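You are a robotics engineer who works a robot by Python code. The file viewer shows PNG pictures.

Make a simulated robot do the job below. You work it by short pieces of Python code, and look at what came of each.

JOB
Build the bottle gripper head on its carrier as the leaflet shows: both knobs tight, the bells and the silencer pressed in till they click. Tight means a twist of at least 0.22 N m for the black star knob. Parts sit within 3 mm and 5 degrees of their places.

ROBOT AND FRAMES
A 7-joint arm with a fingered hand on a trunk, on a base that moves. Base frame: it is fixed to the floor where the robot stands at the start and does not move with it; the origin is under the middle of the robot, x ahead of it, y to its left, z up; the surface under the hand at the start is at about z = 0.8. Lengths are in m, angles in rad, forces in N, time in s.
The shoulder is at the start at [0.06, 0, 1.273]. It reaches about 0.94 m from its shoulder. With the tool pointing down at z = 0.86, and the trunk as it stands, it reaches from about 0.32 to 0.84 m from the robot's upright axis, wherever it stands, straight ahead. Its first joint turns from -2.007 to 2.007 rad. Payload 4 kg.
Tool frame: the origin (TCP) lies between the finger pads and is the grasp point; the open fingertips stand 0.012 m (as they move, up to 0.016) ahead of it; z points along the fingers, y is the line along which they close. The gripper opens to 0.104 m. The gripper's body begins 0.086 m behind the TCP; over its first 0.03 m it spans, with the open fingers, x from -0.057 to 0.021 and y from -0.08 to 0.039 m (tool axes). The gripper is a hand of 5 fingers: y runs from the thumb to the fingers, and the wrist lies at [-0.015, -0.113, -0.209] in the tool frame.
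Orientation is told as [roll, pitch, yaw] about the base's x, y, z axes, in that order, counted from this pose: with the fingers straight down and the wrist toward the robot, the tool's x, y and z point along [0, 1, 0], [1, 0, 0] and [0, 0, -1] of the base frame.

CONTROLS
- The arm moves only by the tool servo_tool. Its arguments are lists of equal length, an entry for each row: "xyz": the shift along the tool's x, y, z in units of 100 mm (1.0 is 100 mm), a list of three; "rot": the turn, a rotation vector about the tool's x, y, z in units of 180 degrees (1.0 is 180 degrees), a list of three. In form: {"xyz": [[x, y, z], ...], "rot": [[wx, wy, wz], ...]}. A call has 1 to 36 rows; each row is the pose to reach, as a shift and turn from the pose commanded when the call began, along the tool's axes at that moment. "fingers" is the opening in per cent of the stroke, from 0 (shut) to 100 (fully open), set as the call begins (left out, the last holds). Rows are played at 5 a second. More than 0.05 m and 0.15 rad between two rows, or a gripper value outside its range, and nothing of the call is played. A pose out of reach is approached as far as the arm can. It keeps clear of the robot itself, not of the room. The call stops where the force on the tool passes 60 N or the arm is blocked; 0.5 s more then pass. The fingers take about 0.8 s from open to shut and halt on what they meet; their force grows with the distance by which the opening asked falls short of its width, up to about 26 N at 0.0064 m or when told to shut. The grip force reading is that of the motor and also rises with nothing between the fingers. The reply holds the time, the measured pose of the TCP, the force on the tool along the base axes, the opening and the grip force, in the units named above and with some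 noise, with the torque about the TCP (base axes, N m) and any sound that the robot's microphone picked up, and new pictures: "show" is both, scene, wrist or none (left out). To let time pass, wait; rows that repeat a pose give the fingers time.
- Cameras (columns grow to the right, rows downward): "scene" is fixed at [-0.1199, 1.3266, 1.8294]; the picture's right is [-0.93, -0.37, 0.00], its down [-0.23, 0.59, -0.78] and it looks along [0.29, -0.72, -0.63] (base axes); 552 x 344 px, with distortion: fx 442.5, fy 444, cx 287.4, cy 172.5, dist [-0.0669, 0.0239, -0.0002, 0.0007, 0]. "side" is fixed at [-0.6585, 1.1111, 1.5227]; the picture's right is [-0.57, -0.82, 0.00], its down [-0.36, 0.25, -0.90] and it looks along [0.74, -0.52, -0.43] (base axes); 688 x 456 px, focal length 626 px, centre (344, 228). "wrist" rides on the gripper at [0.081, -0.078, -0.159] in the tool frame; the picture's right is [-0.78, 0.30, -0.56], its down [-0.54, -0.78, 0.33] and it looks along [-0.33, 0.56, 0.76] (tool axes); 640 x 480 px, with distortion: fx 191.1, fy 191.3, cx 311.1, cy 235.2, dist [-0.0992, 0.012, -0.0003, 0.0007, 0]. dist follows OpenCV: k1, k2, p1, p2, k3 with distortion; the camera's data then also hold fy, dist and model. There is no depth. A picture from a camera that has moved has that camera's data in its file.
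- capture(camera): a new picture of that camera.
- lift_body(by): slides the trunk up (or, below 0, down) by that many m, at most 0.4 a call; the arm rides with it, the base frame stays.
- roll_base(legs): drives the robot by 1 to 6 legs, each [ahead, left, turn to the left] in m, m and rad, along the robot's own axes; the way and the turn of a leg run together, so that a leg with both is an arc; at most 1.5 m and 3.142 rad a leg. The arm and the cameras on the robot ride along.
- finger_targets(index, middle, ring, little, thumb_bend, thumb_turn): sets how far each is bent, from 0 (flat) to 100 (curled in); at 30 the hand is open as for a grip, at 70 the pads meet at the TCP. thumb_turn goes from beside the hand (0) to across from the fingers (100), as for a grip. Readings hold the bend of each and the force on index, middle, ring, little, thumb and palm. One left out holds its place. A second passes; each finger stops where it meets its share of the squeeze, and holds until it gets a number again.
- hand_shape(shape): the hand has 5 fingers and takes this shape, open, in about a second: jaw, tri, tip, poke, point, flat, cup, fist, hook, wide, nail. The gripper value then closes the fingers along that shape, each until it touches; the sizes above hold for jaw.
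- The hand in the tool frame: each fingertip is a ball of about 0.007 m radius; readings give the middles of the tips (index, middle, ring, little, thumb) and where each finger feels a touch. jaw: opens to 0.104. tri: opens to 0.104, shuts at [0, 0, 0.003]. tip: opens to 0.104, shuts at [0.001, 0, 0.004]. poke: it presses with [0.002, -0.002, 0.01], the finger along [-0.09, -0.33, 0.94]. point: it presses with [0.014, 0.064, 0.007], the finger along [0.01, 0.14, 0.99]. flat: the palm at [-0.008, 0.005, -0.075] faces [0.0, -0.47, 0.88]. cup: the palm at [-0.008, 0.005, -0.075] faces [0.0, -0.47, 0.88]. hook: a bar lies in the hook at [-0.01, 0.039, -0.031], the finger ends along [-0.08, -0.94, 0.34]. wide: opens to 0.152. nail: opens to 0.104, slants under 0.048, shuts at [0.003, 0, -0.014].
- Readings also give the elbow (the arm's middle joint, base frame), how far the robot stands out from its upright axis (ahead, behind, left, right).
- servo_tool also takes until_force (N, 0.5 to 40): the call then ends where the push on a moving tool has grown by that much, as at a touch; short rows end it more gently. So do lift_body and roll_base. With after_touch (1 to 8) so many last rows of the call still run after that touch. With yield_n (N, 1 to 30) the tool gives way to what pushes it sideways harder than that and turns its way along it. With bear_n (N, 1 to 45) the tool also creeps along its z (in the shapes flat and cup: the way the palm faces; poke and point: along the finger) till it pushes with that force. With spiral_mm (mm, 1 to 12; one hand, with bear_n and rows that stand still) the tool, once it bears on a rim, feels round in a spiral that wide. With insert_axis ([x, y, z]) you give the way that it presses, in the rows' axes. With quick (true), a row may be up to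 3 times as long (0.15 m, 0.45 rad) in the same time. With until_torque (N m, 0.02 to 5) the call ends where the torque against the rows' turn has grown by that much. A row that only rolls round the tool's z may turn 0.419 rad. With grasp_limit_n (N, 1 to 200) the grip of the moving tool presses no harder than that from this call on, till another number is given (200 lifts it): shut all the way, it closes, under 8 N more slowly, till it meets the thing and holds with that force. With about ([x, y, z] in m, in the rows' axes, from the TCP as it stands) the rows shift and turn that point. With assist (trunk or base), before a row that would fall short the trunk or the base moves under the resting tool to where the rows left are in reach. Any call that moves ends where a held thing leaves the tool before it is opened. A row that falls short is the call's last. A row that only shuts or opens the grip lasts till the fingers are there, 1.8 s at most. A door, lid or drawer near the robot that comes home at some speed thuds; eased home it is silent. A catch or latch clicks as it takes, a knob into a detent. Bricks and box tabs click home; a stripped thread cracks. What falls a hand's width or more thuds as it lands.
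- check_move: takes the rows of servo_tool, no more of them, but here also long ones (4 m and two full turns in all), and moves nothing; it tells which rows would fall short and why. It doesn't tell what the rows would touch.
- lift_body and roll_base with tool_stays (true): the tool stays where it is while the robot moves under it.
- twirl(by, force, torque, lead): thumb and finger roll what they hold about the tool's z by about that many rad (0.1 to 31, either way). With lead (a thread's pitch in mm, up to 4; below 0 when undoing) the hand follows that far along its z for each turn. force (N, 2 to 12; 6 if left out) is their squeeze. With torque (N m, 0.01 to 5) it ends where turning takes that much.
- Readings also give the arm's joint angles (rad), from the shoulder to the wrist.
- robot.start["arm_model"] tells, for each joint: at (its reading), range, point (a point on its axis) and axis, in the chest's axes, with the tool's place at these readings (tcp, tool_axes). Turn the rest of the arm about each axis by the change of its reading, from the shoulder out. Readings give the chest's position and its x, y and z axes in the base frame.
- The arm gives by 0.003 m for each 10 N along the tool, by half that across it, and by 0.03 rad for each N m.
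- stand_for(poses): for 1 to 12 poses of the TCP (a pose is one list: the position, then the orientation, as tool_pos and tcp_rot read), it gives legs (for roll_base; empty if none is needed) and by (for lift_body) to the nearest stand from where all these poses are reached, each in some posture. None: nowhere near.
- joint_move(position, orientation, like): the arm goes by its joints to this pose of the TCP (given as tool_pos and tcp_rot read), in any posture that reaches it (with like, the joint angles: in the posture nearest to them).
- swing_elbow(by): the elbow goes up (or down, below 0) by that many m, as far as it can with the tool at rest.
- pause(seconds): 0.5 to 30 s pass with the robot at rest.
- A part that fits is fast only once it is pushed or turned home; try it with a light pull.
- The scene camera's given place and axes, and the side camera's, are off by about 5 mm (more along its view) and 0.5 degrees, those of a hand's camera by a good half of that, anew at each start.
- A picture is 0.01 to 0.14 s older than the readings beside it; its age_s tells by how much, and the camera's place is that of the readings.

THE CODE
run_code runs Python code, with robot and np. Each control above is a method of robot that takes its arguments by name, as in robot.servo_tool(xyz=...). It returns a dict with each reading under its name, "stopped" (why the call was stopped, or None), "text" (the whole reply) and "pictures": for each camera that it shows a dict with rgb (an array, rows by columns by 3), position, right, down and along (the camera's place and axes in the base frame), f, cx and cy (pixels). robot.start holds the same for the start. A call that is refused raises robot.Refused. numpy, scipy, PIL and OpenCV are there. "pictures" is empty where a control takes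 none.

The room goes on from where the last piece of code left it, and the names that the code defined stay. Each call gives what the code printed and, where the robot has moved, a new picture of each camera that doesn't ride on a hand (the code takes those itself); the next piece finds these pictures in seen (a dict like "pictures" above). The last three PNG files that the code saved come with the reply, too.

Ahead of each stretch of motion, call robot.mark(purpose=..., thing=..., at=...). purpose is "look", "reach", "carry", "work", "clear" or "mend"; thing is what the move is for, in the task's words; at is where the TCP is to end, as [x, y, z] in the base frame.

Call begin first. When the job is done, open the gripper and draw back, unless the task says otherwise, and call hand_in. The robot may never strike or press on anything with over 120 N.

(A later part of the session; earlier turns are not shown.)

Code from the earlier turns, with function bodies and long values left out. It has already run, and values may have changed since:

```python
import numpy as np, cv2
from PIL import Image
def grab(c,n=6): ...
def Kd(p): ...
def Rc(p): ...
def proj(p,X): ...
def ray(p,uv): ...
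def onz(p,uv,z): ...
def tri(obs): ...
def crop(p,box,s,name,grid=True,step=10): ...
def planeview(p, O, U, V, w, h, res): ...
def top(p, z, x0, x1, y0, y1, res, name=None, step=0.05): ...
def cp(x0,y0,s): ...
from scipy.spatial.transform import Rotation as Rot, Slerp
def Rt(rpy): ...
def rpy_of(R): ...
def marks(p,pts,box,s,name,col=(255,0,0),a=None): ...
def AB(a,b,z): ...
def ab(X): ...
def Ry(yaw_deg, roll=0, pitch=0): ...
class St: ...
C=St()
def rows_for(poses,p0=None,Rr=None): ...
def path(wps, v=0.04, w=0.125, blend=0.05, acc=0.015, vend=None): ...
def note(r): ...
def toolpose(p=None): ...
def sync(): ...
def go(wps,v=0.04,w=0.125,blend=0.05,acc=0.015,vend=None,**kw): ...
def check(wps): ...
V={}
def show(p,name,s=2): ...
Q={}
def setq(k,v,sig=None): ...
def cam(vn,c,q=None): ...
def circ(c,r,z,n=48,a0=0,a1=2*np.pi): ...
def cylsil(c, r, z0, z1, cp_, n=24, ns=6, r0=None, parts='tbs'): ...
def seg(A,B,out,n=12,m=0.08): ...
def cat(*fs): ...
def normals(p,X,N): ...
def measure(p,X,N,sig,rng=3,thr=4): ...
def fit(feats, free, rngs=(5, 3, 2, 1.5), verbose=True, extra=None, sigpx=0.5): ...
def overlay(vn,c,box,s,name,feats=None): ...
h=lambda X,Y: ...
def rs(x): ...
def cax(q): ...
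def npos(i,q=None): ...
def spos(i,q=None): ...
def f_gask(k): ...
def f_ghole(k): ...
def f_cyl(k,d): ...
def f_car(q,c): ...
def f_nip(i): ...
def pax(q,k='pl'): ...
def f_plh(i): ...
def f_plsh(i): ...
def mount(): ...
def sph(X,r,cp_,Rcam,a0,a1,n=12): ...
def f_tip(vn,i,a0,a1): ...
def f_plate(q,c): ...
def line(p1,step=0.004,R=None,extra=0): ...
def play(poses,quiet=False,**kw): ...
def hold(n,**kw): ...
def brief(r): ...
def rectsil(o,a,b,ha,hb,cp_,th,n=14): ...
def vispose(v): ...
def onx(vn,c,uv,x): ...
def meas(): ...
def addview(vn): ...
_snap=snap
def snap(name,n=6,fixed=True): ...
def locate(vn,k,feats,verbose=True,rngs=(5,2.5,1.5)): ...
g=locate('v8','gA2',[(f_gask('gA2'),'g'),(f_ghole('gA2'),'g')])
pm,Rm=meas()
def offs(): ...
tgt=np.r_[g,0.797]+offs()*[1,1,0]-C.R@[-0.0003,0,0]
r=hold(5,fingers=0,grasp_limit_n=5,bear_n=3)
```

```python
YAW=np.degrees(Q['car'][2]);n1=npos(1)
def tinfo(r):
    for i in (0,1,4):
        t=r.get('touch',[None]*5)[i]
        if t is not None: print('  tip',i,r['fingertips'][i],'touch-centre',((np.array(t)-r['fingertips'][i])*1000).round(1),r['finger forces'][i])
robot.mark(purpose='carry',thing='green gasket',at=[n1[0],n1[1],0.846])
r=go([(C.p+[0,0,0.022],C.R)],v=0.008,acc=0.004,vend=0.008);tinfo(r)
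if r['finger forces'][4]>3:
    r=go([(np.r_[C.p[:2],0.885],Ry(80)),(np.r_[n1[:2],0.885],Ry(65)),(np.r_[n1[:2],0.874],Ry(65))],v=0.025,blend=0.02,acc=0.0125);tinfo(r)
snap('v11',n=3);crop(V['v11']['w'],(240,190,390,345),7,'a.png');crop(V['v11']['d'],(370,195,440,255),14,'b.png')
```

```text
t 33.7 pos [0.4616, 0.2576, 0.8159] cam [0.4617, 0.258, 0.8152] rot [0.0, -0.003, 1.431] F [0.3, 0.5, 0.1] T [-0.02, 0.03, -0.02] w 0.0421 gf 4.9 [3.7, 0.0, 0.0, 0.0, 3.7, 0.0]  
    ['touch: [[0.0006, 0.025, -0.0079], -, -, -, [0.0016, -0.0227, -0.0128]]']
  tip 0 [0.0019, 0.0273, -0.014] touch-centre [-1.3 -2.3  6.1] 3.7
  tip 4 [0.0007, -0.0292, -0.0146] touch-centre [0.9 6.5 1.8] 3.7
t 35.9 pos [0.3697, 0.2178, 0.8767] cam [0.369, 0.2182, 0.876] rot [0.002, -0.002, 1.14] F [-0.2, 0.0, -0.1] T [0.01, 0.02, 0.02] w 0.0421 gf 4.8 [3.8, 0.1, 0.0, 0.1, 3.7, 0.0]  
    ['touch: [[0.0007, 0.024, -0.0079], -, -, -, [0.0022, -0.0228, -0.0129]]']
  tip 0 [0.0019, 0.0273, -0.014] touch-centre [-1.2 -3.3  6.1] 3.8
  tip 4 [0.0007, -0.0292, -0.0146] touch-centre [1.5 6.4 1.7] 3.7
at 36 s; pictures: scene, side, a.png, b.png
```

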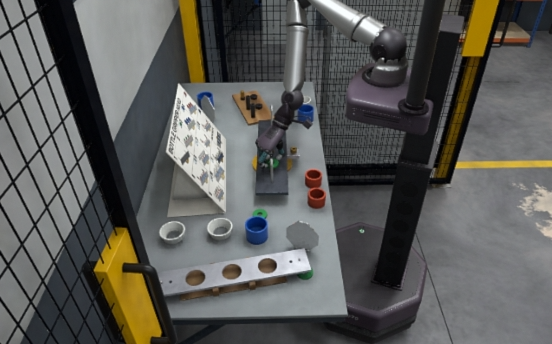

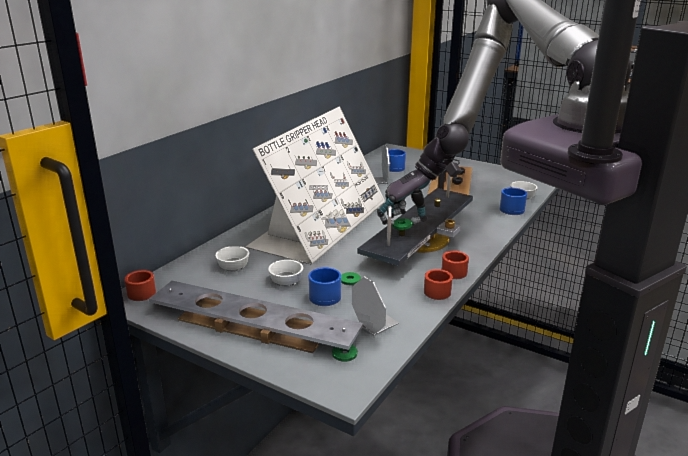

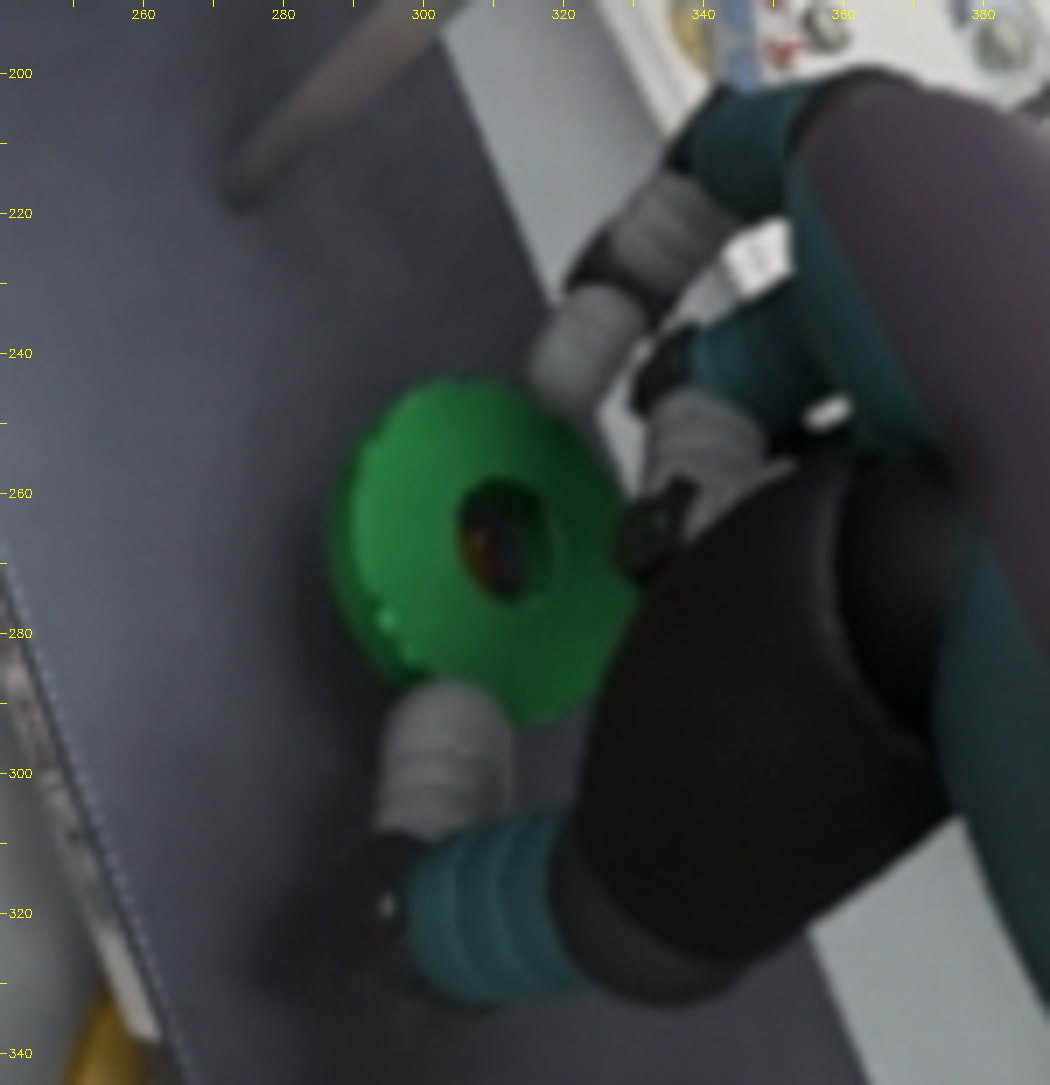

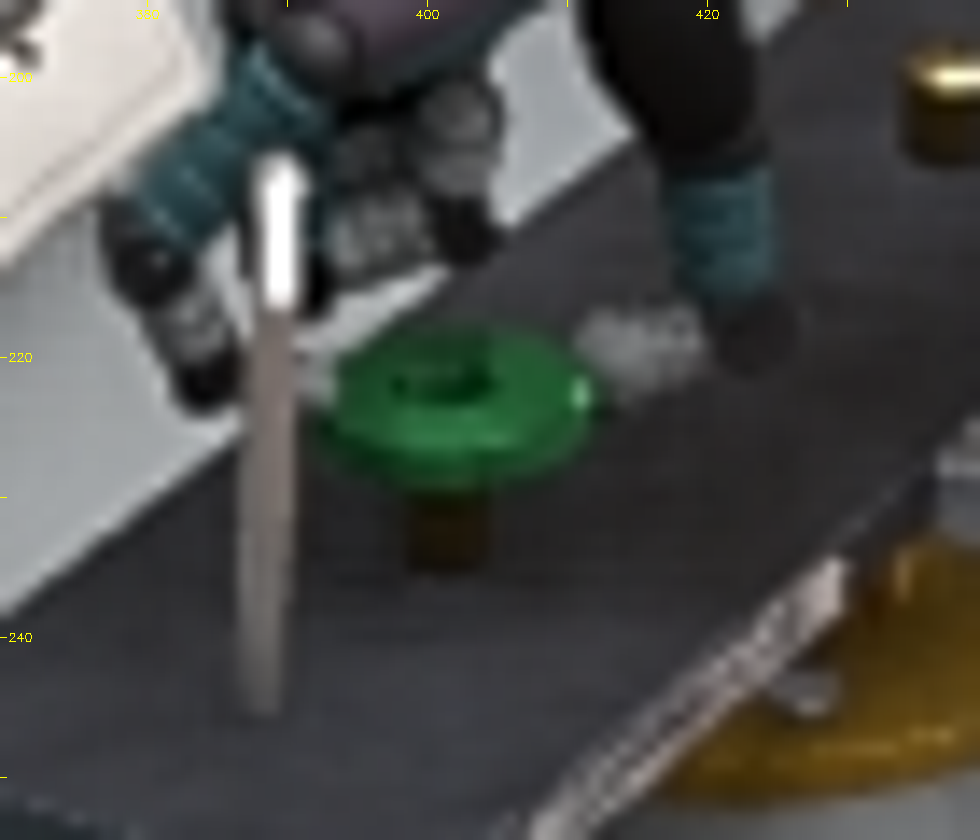

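```python
def Rtilt(h): return Rot.from_rotvec([h[3],h[4],0]).as_matrix()@Rot.from_rotvec([0,0,h[5] if len(h)>5 else 0]).as_matrix()
def posed(k,fn):
    def f(q,c):
        h=q[k]; R=Rtilt(h); X,N=fn(q,R.T@(c-h[:3])); return X@R.T+h[:3],N@R.T
    return f
def l_gask(q,c): return cylsil([0,0],q['gd'][0],0,q['gd'][1],c,parts='tb')
def l_ghole(q,c):
    a=np.arctan2(c[1],c[0]); X,N=circ([0,0],q['gd'][2],q['gd'][1],8,a-1.1,a+1.1); return X,-N
def l_stud(i): 
    return lambda q,c: cylsil(spos(i,q),q['stud'][0],q['car'][3]+0.005,q['car'][3]+0.07,c,ns=10,parts='s')
setq('stud',[0.004,0.1],0.001)
def heldinit(k,loc,sig=(0.003,0.003,0.002,0.15,0.15)):
    pm,Rm=meas(); setq(k,np.r_[pm+Rm@np.array(loc),0,0],np.array(sig))
heldinit('H',[0.001,0,-0.0064])
fit([('v11','w',f_car,'k')],['v_v11'],rngs=(3,1.5))
fit([('v11',c,posed('H',l_gask),'g') for c in 'wd']+[('v11','w',posed('H',l_ghole),'g'),('v11','w',f_car,'k')],['H','v_v11'],rngs=(4,2.5,1.5))
print('hole-nipple',((Q['H'][:3]+Rtilt(Q['H'])@[0,0,0.003]-npos(1))*1000).round(1),'tilt',np.degrees(Q['H'][3:]).round(1))
tv,Rv=vispose('v11');print('vis',tv,'meas',meas()[0],'in tool',Rv.T@(Q['H'][:3]-tv),Rv.T@Rtilt(Q['H'])[:,2])
overlay('v11','w',(150,100,400,400),4,'a.png');overlay('v11','d',(370,195,440,255),14,'b.png')
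```

```text
n 28 med|e| 0.062
  v_v11 [ 0.0001  0.0016  0.0002 -0.002   0.0004  0.001 ] +- [0.4 0.4 0.6 1.3 1.3 0.9]
n 111 med|e| 0.202
  H [ 0.3688  0.2175  0.8802 -0.0612  0.0057] +- [ 0.4  0.3  0.3 14.5 12.8]
  v_v11 [-0.0002  0.0016  0.0001 -0.0019  0.0006  0.0003] +- [0.3 0.4 0.5 1.3 1.3 0.9]
hole-nipple [-1.   1.4 31.4] tilt [-3.5  0.3]
vis [0.36924899 0.21643586 0.87517761] meas [0.3694855  0.21793448 0.87647872] in tool [ 0.00083271  0.00080097 -0.00497984] [ 0.02234433  0.05788736 -0.99807304]
at 36 s; pictures: a.png, b.png
```

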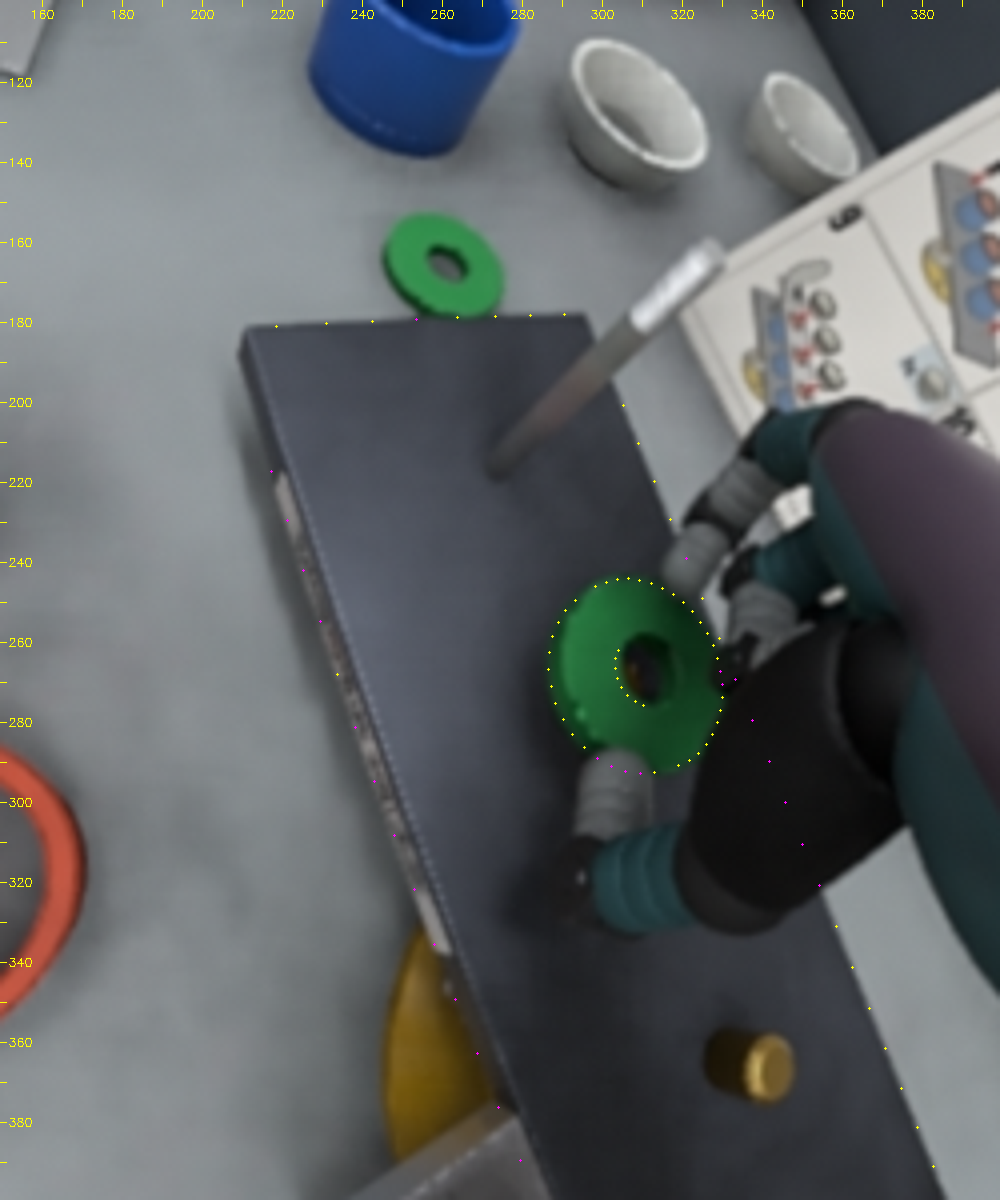

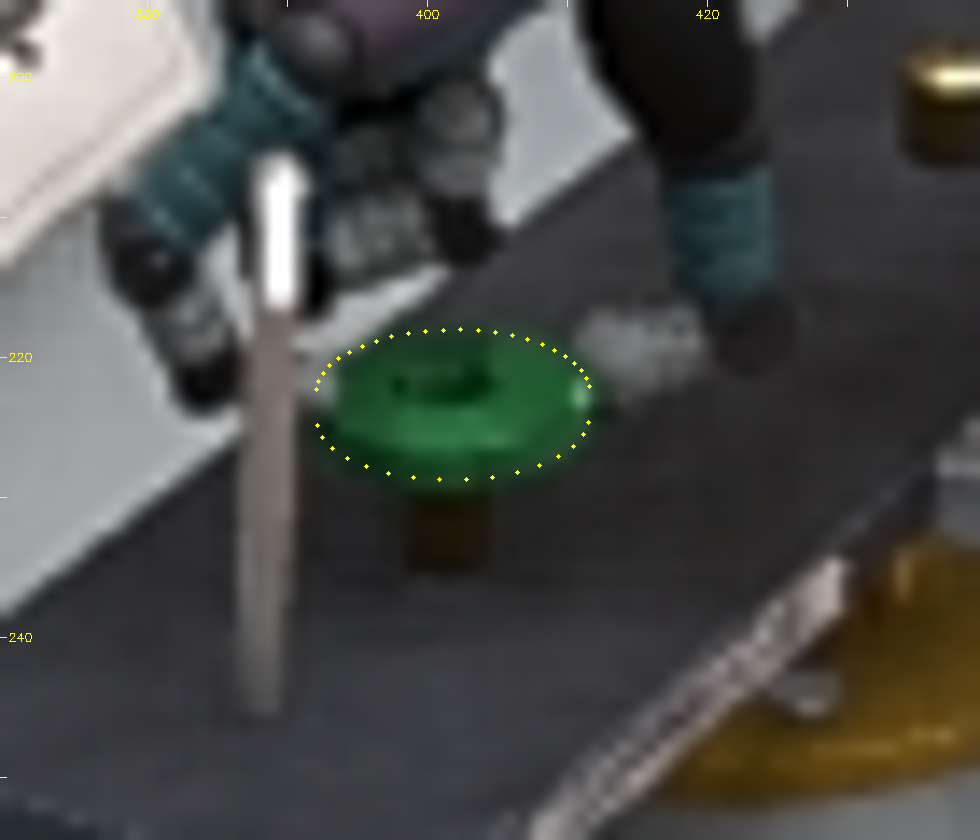

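```python
d=npos(1)-(Q['H'][:3]+Rtilt(Q['H'])@[0,0,0.003]);xy=C.p[:2]+d[:2]
def down(xy,zs,R=None): return [(np.r_[xy,z],C.R if R is None else R) for z in zs]
r=play(down(xy,[0.871,0.868]+list(np.arange(0.865,0.841,-0.003))),until_force=3);tinfo(r)
snap('v12',n=3);crop(V['v12']['w'],(240,190,390,345),7,'a.png');crop(V['v12']['d'],(370,195,440,255),14,'b.png')
```

```text
t 37.7 pos [0.3714, 0.2158, 0.8619] cam [0.3712, 0.215, 0.8607] rot [0.002, 0.002, 1.135] F [-0.7, 0.5, -0.2] T [-0.02, 0.01, 0.01] w 0.0421 gf 5.3 [3.9, 0.1, 0.0, 0.0, 3.9, 0.0] STOP: stopped in row 6: the force on the tool changed by as much as was asked; the commanded pose now lies on the row's line, as far along as the tool got
    ['touch: [[0.0013, 0.0239, -0.0085], -, -, -, [0.0026, -0.0232, -0.0139]]']
  tip 0 [0.0019, 0.0273, -0.014] touch-centre [-0.6 -3.4  5.5] 3.9
  tip 4 [0.0018, -0.0295, -0.0155] touch-centre [0.8 6.3 1.6] 3.9
at 38 s; pictures: scene, side, a.png, b.png
```

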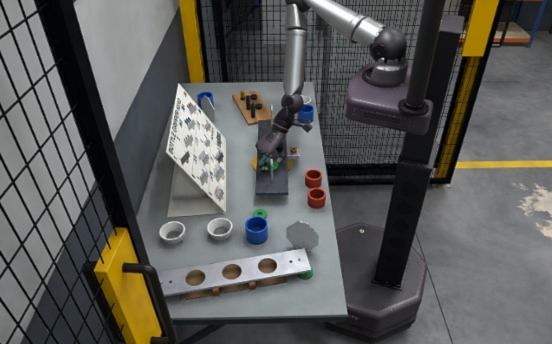

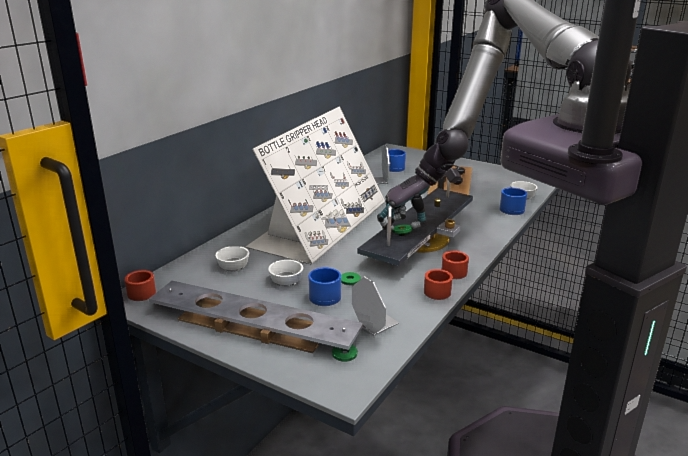

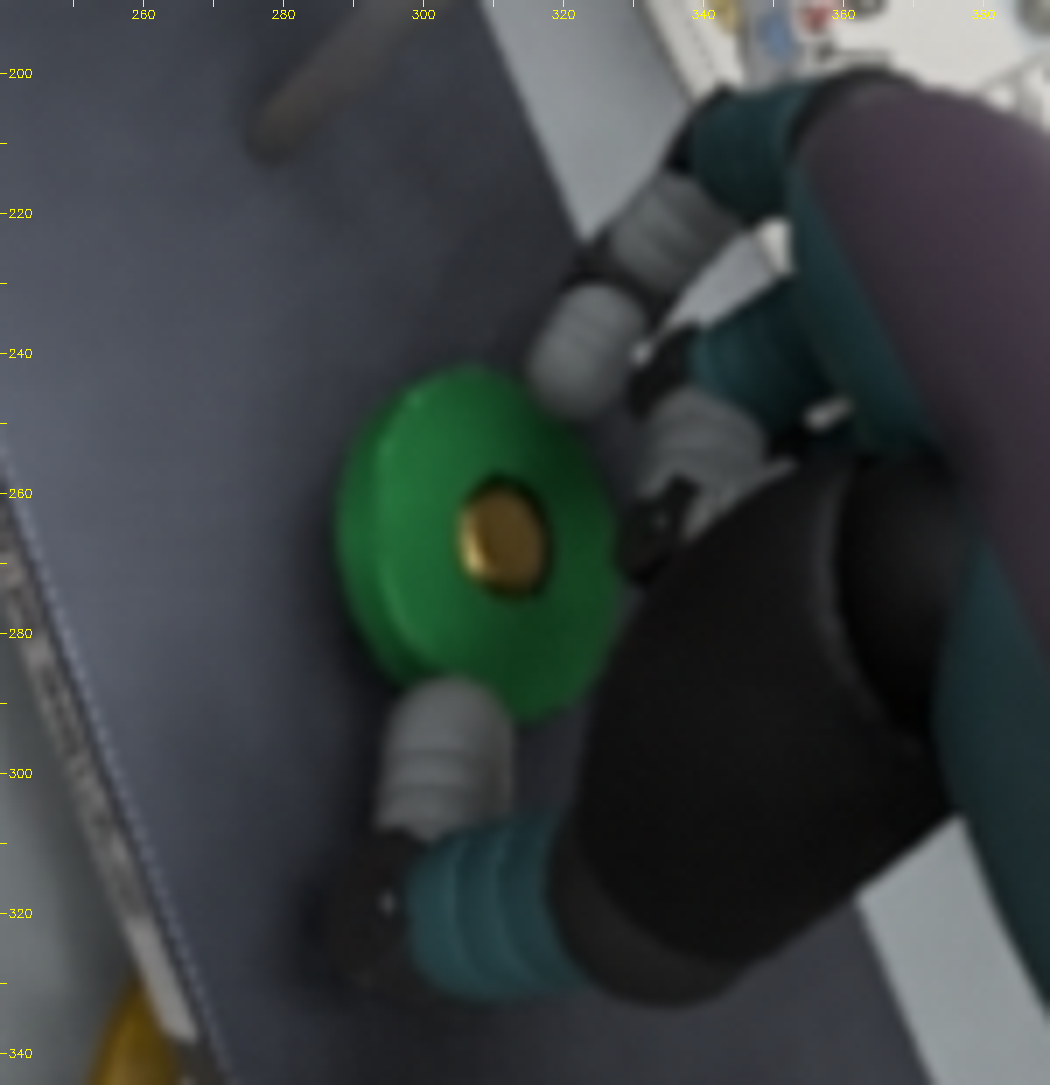

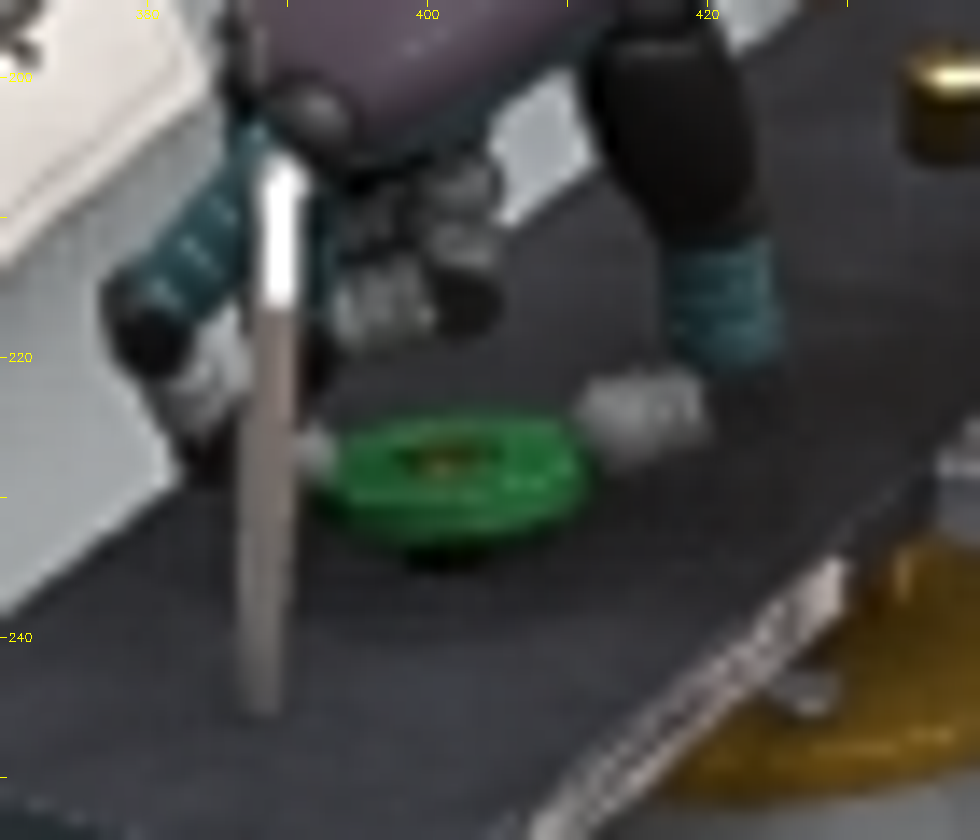

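```python
heldinit('H',[0.001,0,-0.0064],(0.003,0.003,0.002,0.3,0.3))
Q['H'][3:]=C.R[:2,1]*-0.2*-1
fit([('v12','w',f_car,'k'),('v12','w',f_nip(2),'y'),('v12','w',f_gask('gC'),'g')],['v_v12'],rngs=(3,1.5))
fit([('v12',c,posed('H',l_gask),'g') for c in 'wd']+[('v12','w',posed('H',l_ghole),'g'),('v12','w',f_car,'k')],['H'],rngs=(5,3,2.5,1.5))
print('hole-nipple',((Q['H'][:3]+Rtilt(Q['H'])@[0,0,0.003]-npos(1))*1000).round(1),'tilt',np.degrees(Q['H'][3:]).round(1))
tv,Rv=vispose('v12');print('vis',tv,'meas',meas()[0],'cmd',C.p,'in tool',Rv.T@(Q['H'][:3]-tv),Rv.T@Rtilt(Q['H'])[:,2])
fx=[('v12','w',lambda q,c:circ(npos(1),0.0065,q['car'][3]+q['nip'][1],20),'y'),('v12','w',posed('H',l_gask),'g'),('v12','w',posed('H',lambda q,c:circ([0,0],q['gd'][2],q['gd'][1],20)),'g'),('v12','w',l_stud(1),'l')]
overlay('v12','w',(265,195,345,300),10,'a.png',fx);overlay('v12','d',(370,195,440,255),14,'b.png')
```

```text
n 76 med|e| 0.118
  v_v12 [-0.0003 -0.0003 -0.0006 -0.0005 -0.0016 -0.0001] +- [0.3 0.3 0.2 1.1 1.2 0.6]
n 112 med|e| 0.195
  H [ 0.3689  0.2165  0.8664 -0.0164  0.1383] +- [ 0.3  0.2  0.4 13.8  9.7]
hole-nipple [-0.5  0.2 17.7] tilt [-0.9  7.9]
vis [0.3703359  0.21494514 0.86095411] meas [0.3713472  0.2155569  0.86155002] cmd [0.37076158 0.21486157 0.86155   ] in tool [ 0.00192202  0.00076297 -0.00548496] [-0.11566948  0.07140382 -0.99071796]
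at 38 s; pictures: a.png, b.png
```

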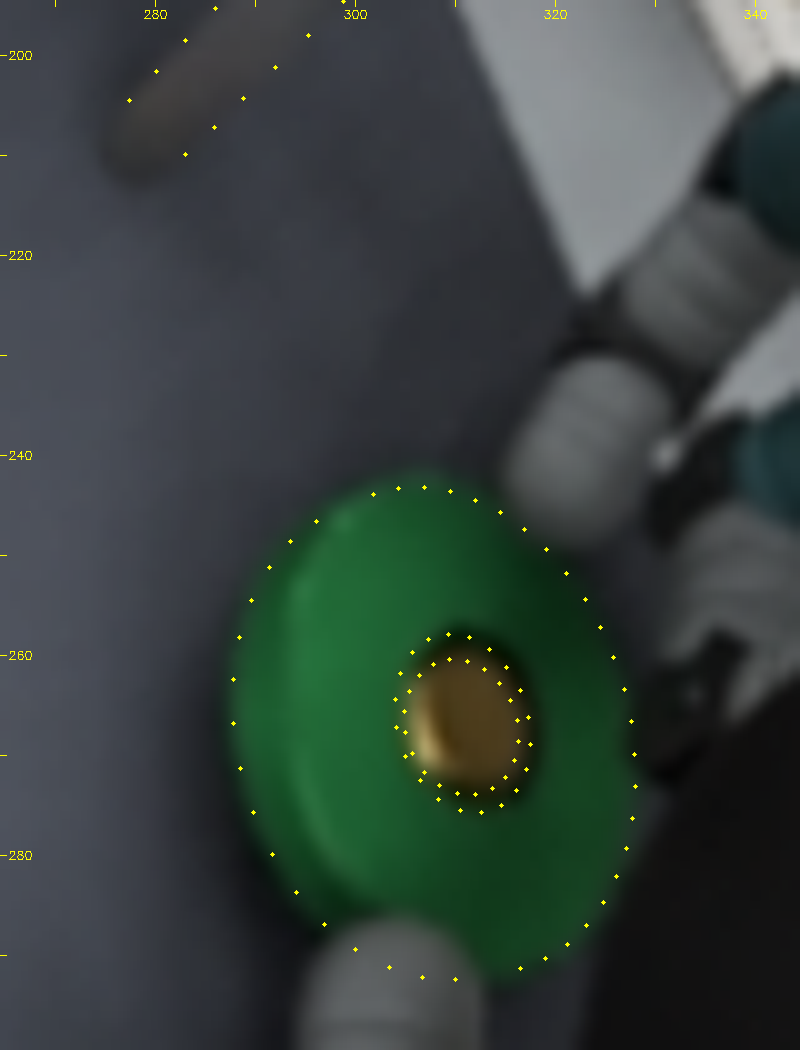

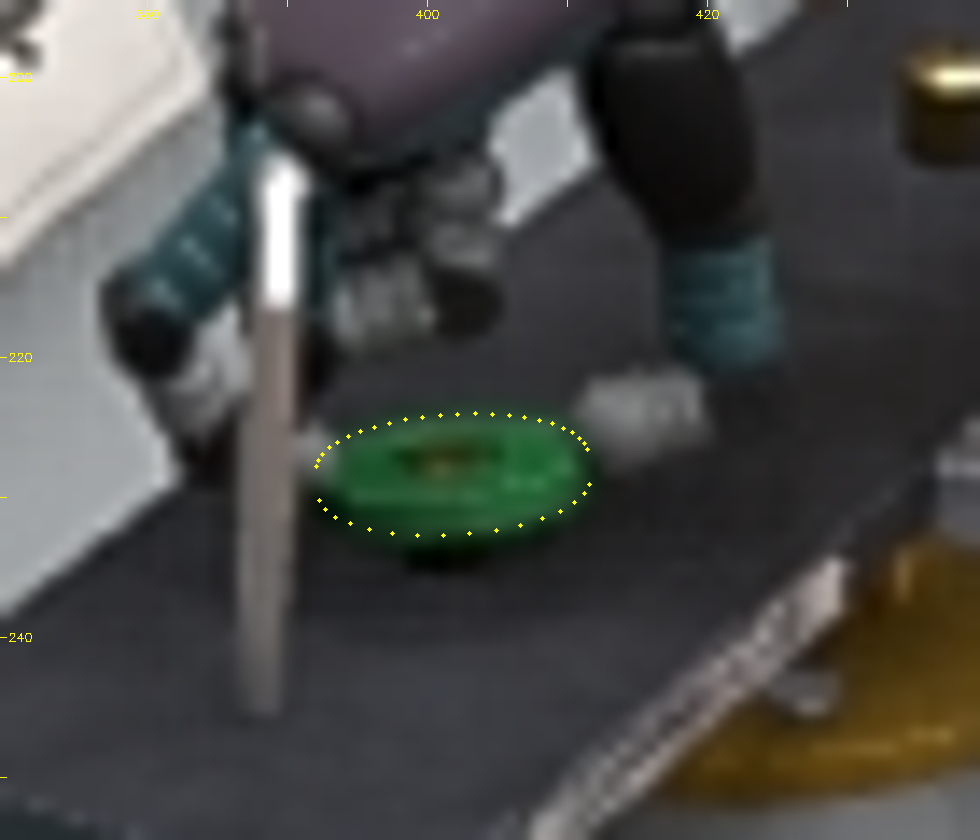

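```python
def about(p,R,c,rv):
    dR=Rot.from_rotvec(rv).as_matrix(); return c+dR@(p-c),dR@R
c0=Q['H'][:3]+[0,0,0.003]
p1,R1=about(C.p+C.R@[0.0007,0,0],C.R,c0,-0.85*np.r_[Q['H'][3:5],0])
r=play(line(p1-[0,0,0.001],0.001,R1)+down(p1[:2],np.arange(p1[2]-0.004,0.841,-0.003),R1),until_force=4);tinfo(r)
snap('v13',n=3);crop(V['v13']['w'],(240,190,390,345),7,'a.png');crop(V['v13']['d'],(370,195,440,255),14,'b.png')
```

```text
t 39.6 pos [0.3697, 0.2166, 0.8506] cam [0.3701, 0.216, 0.8513] rot [-0.096, -0.059, 1.135] F [-0.3, -0.2, -0.3] T [0.0, 0.04, 0.04] w 0.0424 gf 5.1 [4.6, 0.1, 0.1, 0.0, 3.8, 0.1] STOP: stopped in row 7: the force on the tool changed by as much as was asked; the commanded pose now lies on the row's line, as far along as the tool got
    ['touch: [[0.0009, 0.0243, -0.009], -, -, -, [0.0021, -0.0232, -0.0132]]']
  tip 0 [0.0019, 0.0273, -0.014] touch-centre [-1. -3.  5.] 4.6
  tip 4 [0.0007, -0.0286, -0.0147] touch-centre [1.4 5.4 1.5] 3.8
at 40 s; pictures: scene, side, a.png, b.png
```

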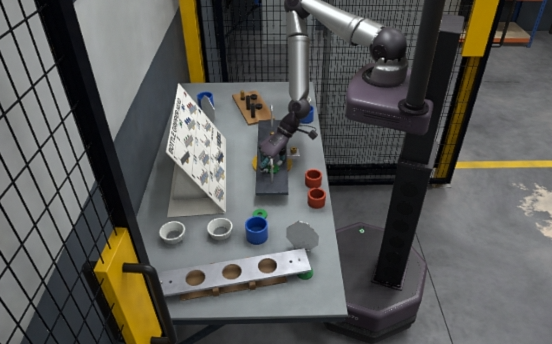

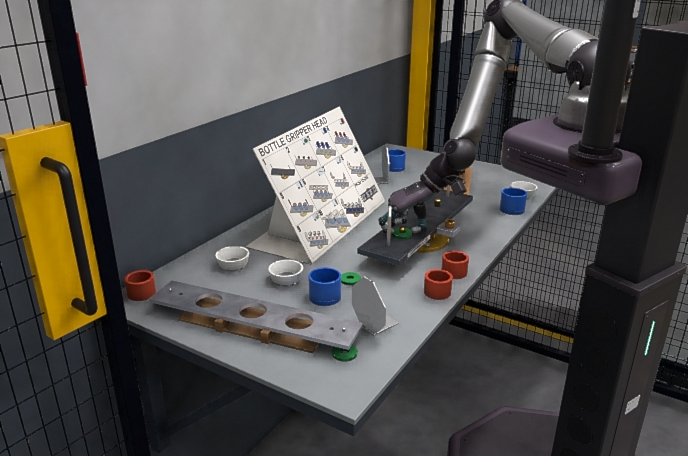

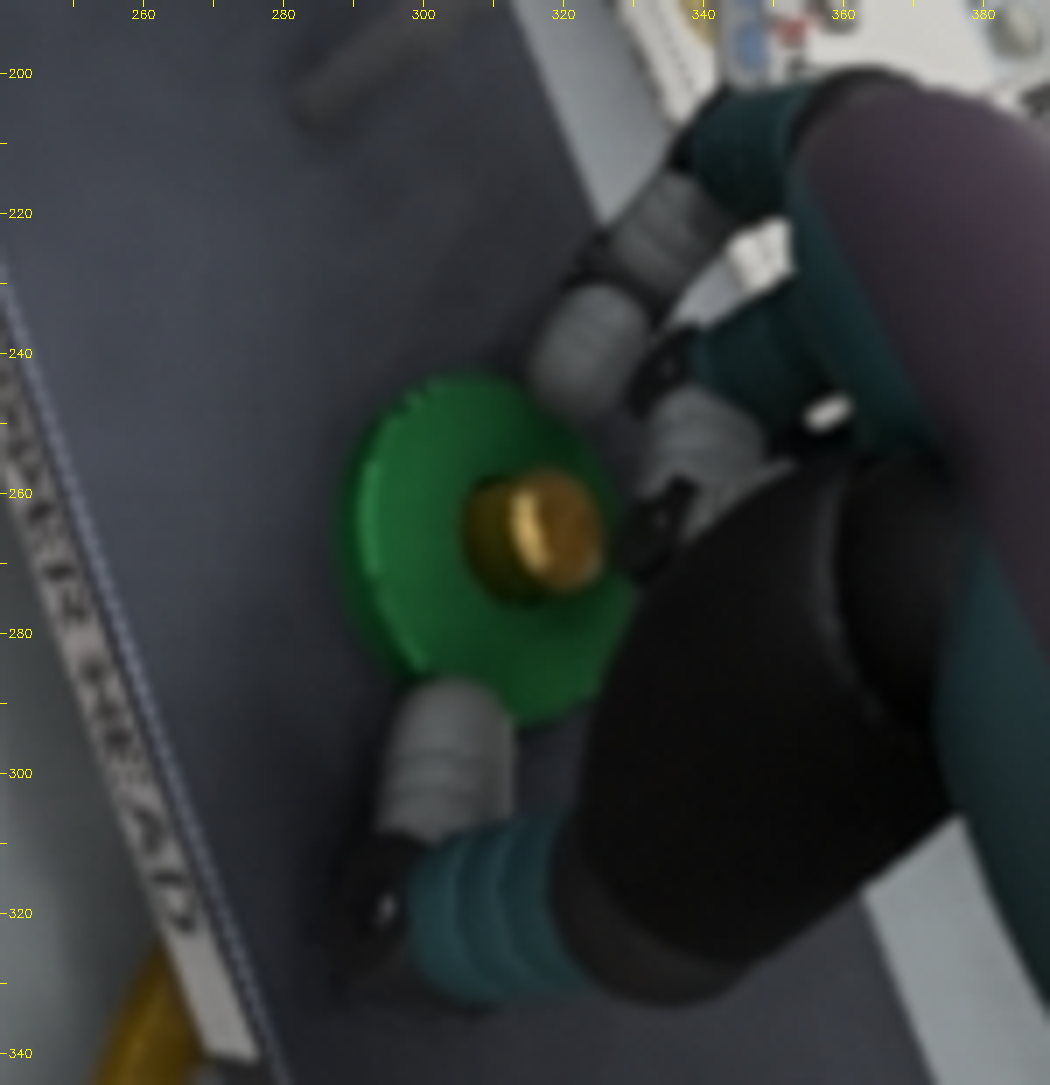

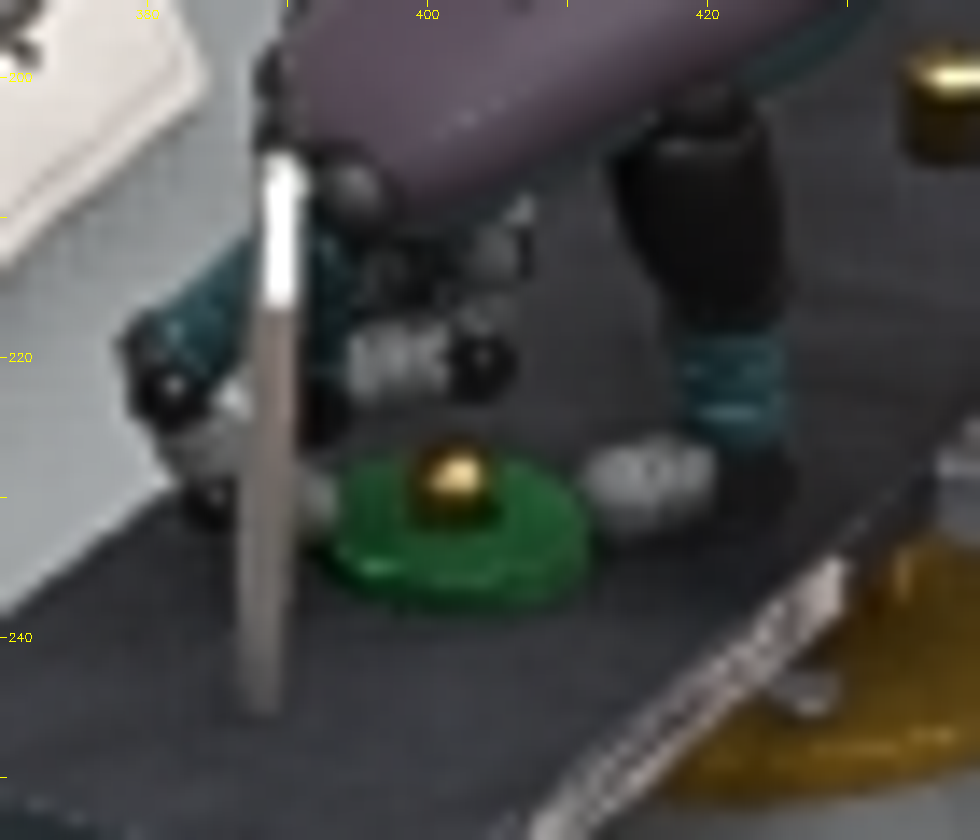

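```python
def caps(A,B,r0,r1=None):
    r1=r0 if r1 is None else r1; A=np.array(A,float);B=np.array(B,float); n=max(2,int(np.linalg.norm(B-A)/(0.6*min(r0,r1)))+1)
    t=np.linspace(0,1,n); return np.c_[A+np.outer(t,B-A),r0+(r1-r0)*t]
WR=np.array([-0.015,-0.113,-0.209]); WAX=np.array([0,0.6025,0.7981])
def handmodel(shape,w):
    # spheres (x,y,z,r) in the tool frame; w = opening
    S={}; h=w/2+0.007
    mcp=[(0.010,0.0305,-0.078),(-0.009,0.032,-0.080),(-0.028,0.030,-0.079),(-0.046,0.025,-0.079)]
    S['palm']=np.vstack([caps(m,(-0.017+(m[0]+0.017)*0.75,-0.058,-0.125),0.012,0.015) for m in mcp])
    S['wrist']=np.vstack([caps(WR+WAX*0.075,WR+WAX*0.03,0.046),caps(WR+WAX*0.03,WR,0.046,0.052)])
    S['cam']=np.vstack([caps((0.085,-0.085,-0.168),(0.087,-0.088,-0.172),0.022),caps((0.08,-0.09,-0.175),(0.03,-0.1,-0.19),0.01)])
    def fing(m,pip,dip,tip): return np.vstack([caps(m,pip,0.0095),caps(pip,dip,0.009,0.008),caps(dip,tip,0.008,0.0075)])
    if shape=='nail':
        z=np.interp(w,[0,0.046,0.057,0.1],[-0.014,-0.014,-0.007,0.003]); k=np.interp(w,[0.046,0.1],[1,0])
        S['index']=fing(mcp[0],(0.006,max(0.03+0.55*w*1.0,0.035)+0.002*k if w<0.06 else 0.060,-0.038),(0.002,h+0.016*k+0.002,z-0.003-0.01*(1-k)),(0.001,h,z))
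        S['thumb']=np.vstack([caps((0,-0.03,-0.09),(0,-0.034-0.36*w,-0.047),0.016,0.012),caps((0,-0.034-0.36*w,-0.047),(0,-h-0.002-0.019*k,z-0.002-0.014*(1-k)),0.0105),caps((0,-h-0.002-0.019*k,z-0.002-0.014*(1-k)),(0,-h,z),0.009,0.008)])
    else:
        k=np.interp(w,[0,0.104],[1,0])
        S['index']=fing(mcp[0],(0.009,0.028+0.27*w,-0.031),(0.009,h+0.001+0.011*k,-0.007),(0.008,h,0.004))
        S['thumb']=np.vstack([caps((0,-0.03,-0.09),(0,-0.028-0.29*w,-0.045),0.016,0.012),caps((0,-0.028-0.29*w,-0.045),(0,-h-0.001-0.016*k,-0.012),0.0105),caps((0,-h-0.001-0.016*k,-0.012),(0,-h,0.0025),0.009,0.008)])
    k=np.interp(w,[0,0.104],[1,0])
    if shape in('tri','jaw'): S['middle']=fing(mcp[1],(-0.009,0.043+0.22*w,-0.033),(-0.009,h+0.005+0.024*k,-0.005),(-0.009,h,0.004))
    else: S['middle']=fing(mcp[1],(-0.009,0.026,-0.027),(-0.009,-0.002,-0.029),(-0.009,-0.005,-0.046))
    if shape=='jaw':
        S['ring']=fing(mcp[2],(-0.028,0.04+0.22*w,-0.035),(-0.028,h+0.005+0.02*k,-0.01),(-0.028,h,0.0)); S['little']=fing(mcp[3],(-0.046,0.03+0.2*w,-0.045),(-0.044,h+0.002+0.006*k,-0.026),(-0.043,h,-0.015))
    else:
        S['ring']=fing(mcp[2],(-0.027,0.023,-0.033),(-0.026,-0.002,-0.036),(-0.025,-0.006,-0.056)); S['little']=fing(mcp[3],(-0.043,0.014,-0.043),(-0.039,-0.005,-0.046),(-0.036,-0.008,-0.062))
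    return S
def drawhand(vn,c,shape,w,box,s):
    p=cam(vn,c); a=crop(p,box,s,'t.png'); r=V[vn]['r']; tp,R=np.array(r['tool_pos']),Rt(r['tcp_rot'])
    for nm,S in handmodel(shape,w).items():
        m=np.zeros(a.shape[:2],np.uint8); X=S[:,:3]@R.T+tp; u=proj(p,X); d=(X-p['position'])@Rc(p)[2]
        for (x,y),dd,rr in zip(u,d,S[:,3]): cv2.circle(m,(int((x-box[0]+.5)*s),int((y-box[1]+.5)*s)),int(rr/dd*p['f']*s),255,-1)
        cs,_=cv2.findContours(m,cv2.RETR_EXTERNAL,cv2.CHAIN_APPROX_NONE); cv2.drawContours(a,cs,-1,(255,255,0),1)
    return a
Image.fromarray(np.hstack([drawhand('v11','d','nail',0.044,(370,120,490,245),6),drawhand('v4','d','tri',0.058,(285,265,405,390),6)])).save('a.png')
Image.fromarray(np.hstack([drawhand('v11','s','nail',0.044,(245,90,325,180),8),drawhand('v4','s','tri',0.058,(285,215,375,305),8)])).save('b.png')
Image.fromarray(np.hstack([drawhand('v8','s','nail',0.057,(215,95,295,185),8),drawhand('v8','d','nail',0.057,(335,125,435,245),6)])).save('c.png')
```

```text
at 40 s; pictures: b.png, t.png, c.png
```

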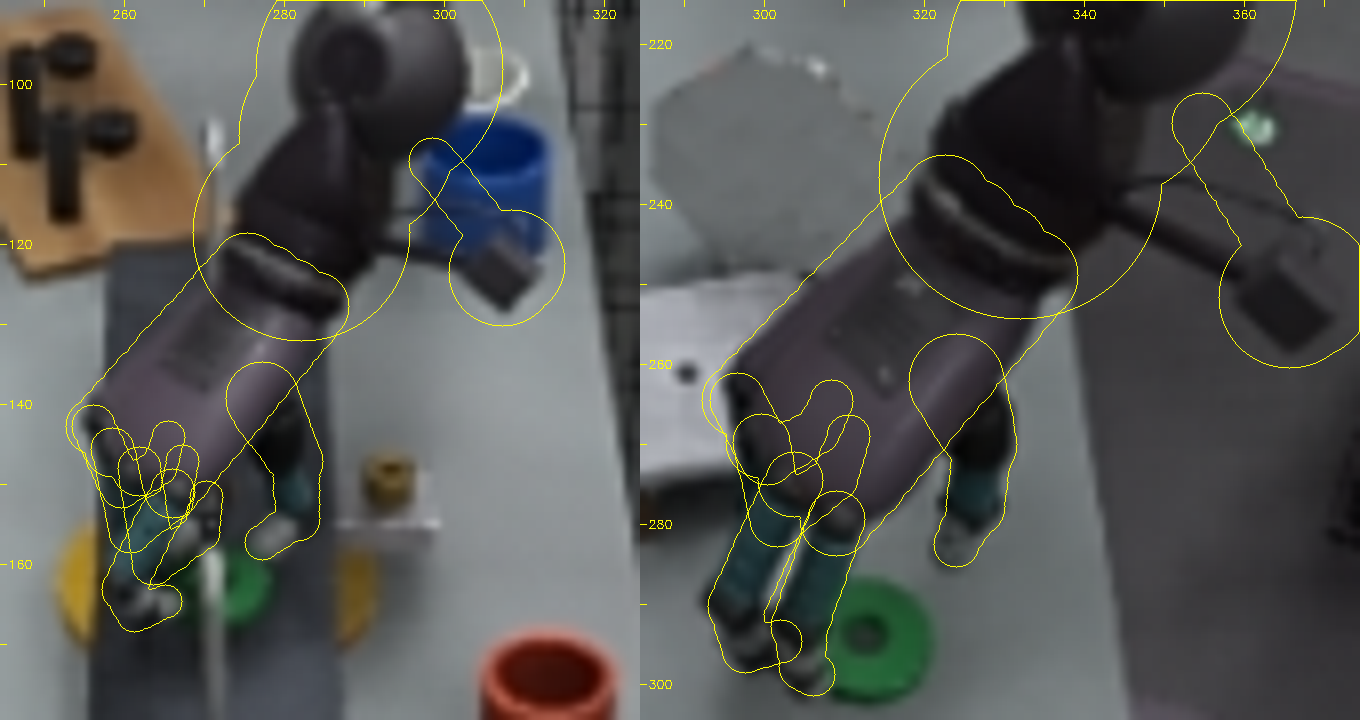

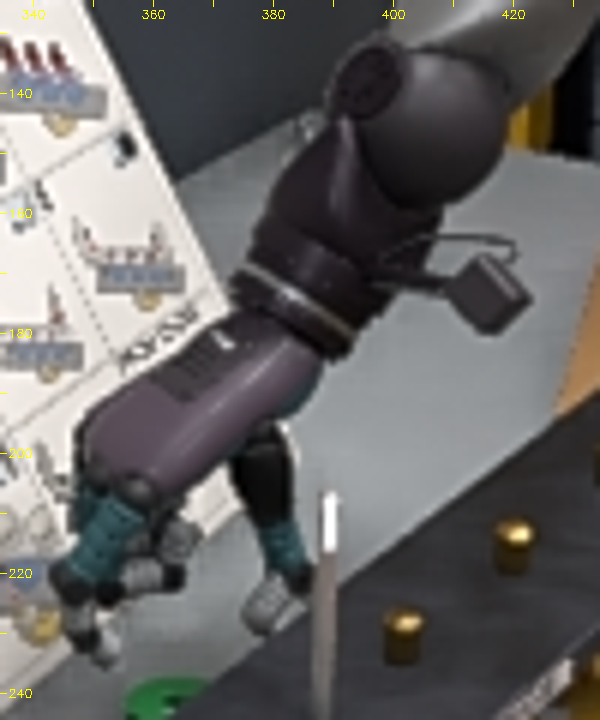

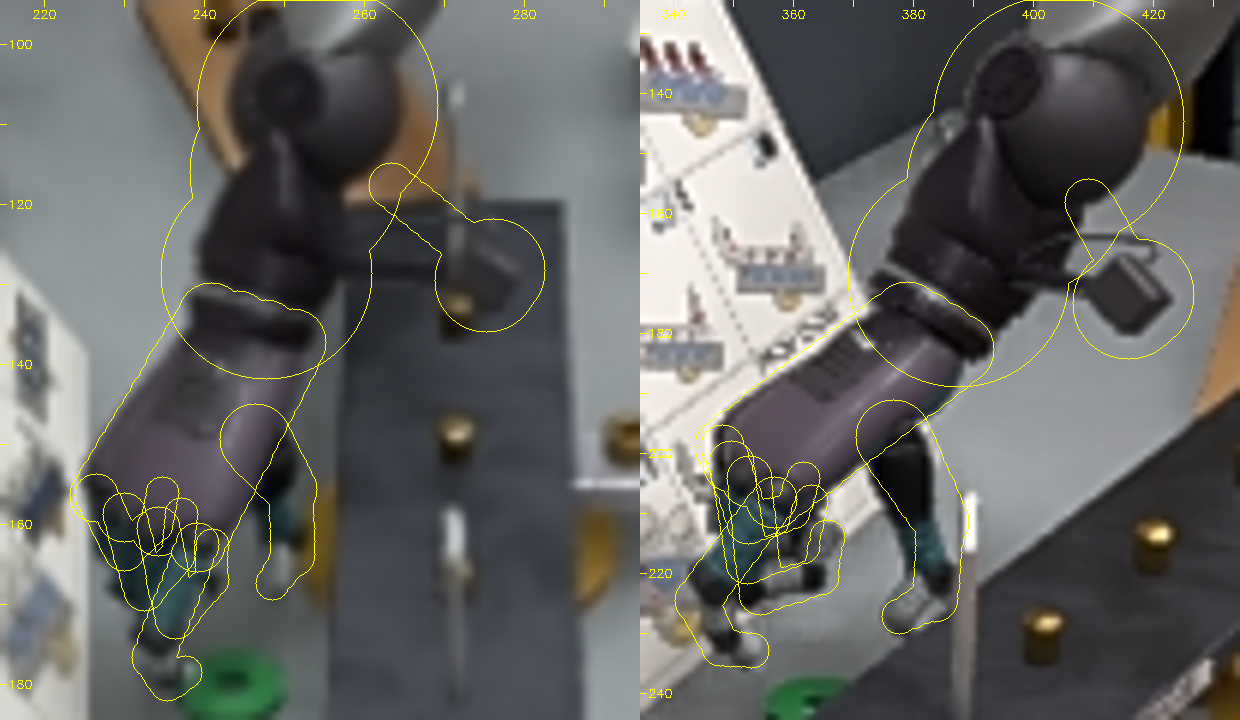

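```python
a=crop(V['v2']['w'],(150,210,250,300),10,'a.png')
Image.fromarray(np.hstack([crop(V['v0']['d'],(345,255,400,325),12,'t.png'),crop(V['v0']['s'],(268,203,313,245),20,'t.png')])).save('b.png')
a=crop(V['v4']['w'],(330,350,520,480),7,'c.png')
```

```text
at 40 s; pictures: t.png, b.png, c.png
```

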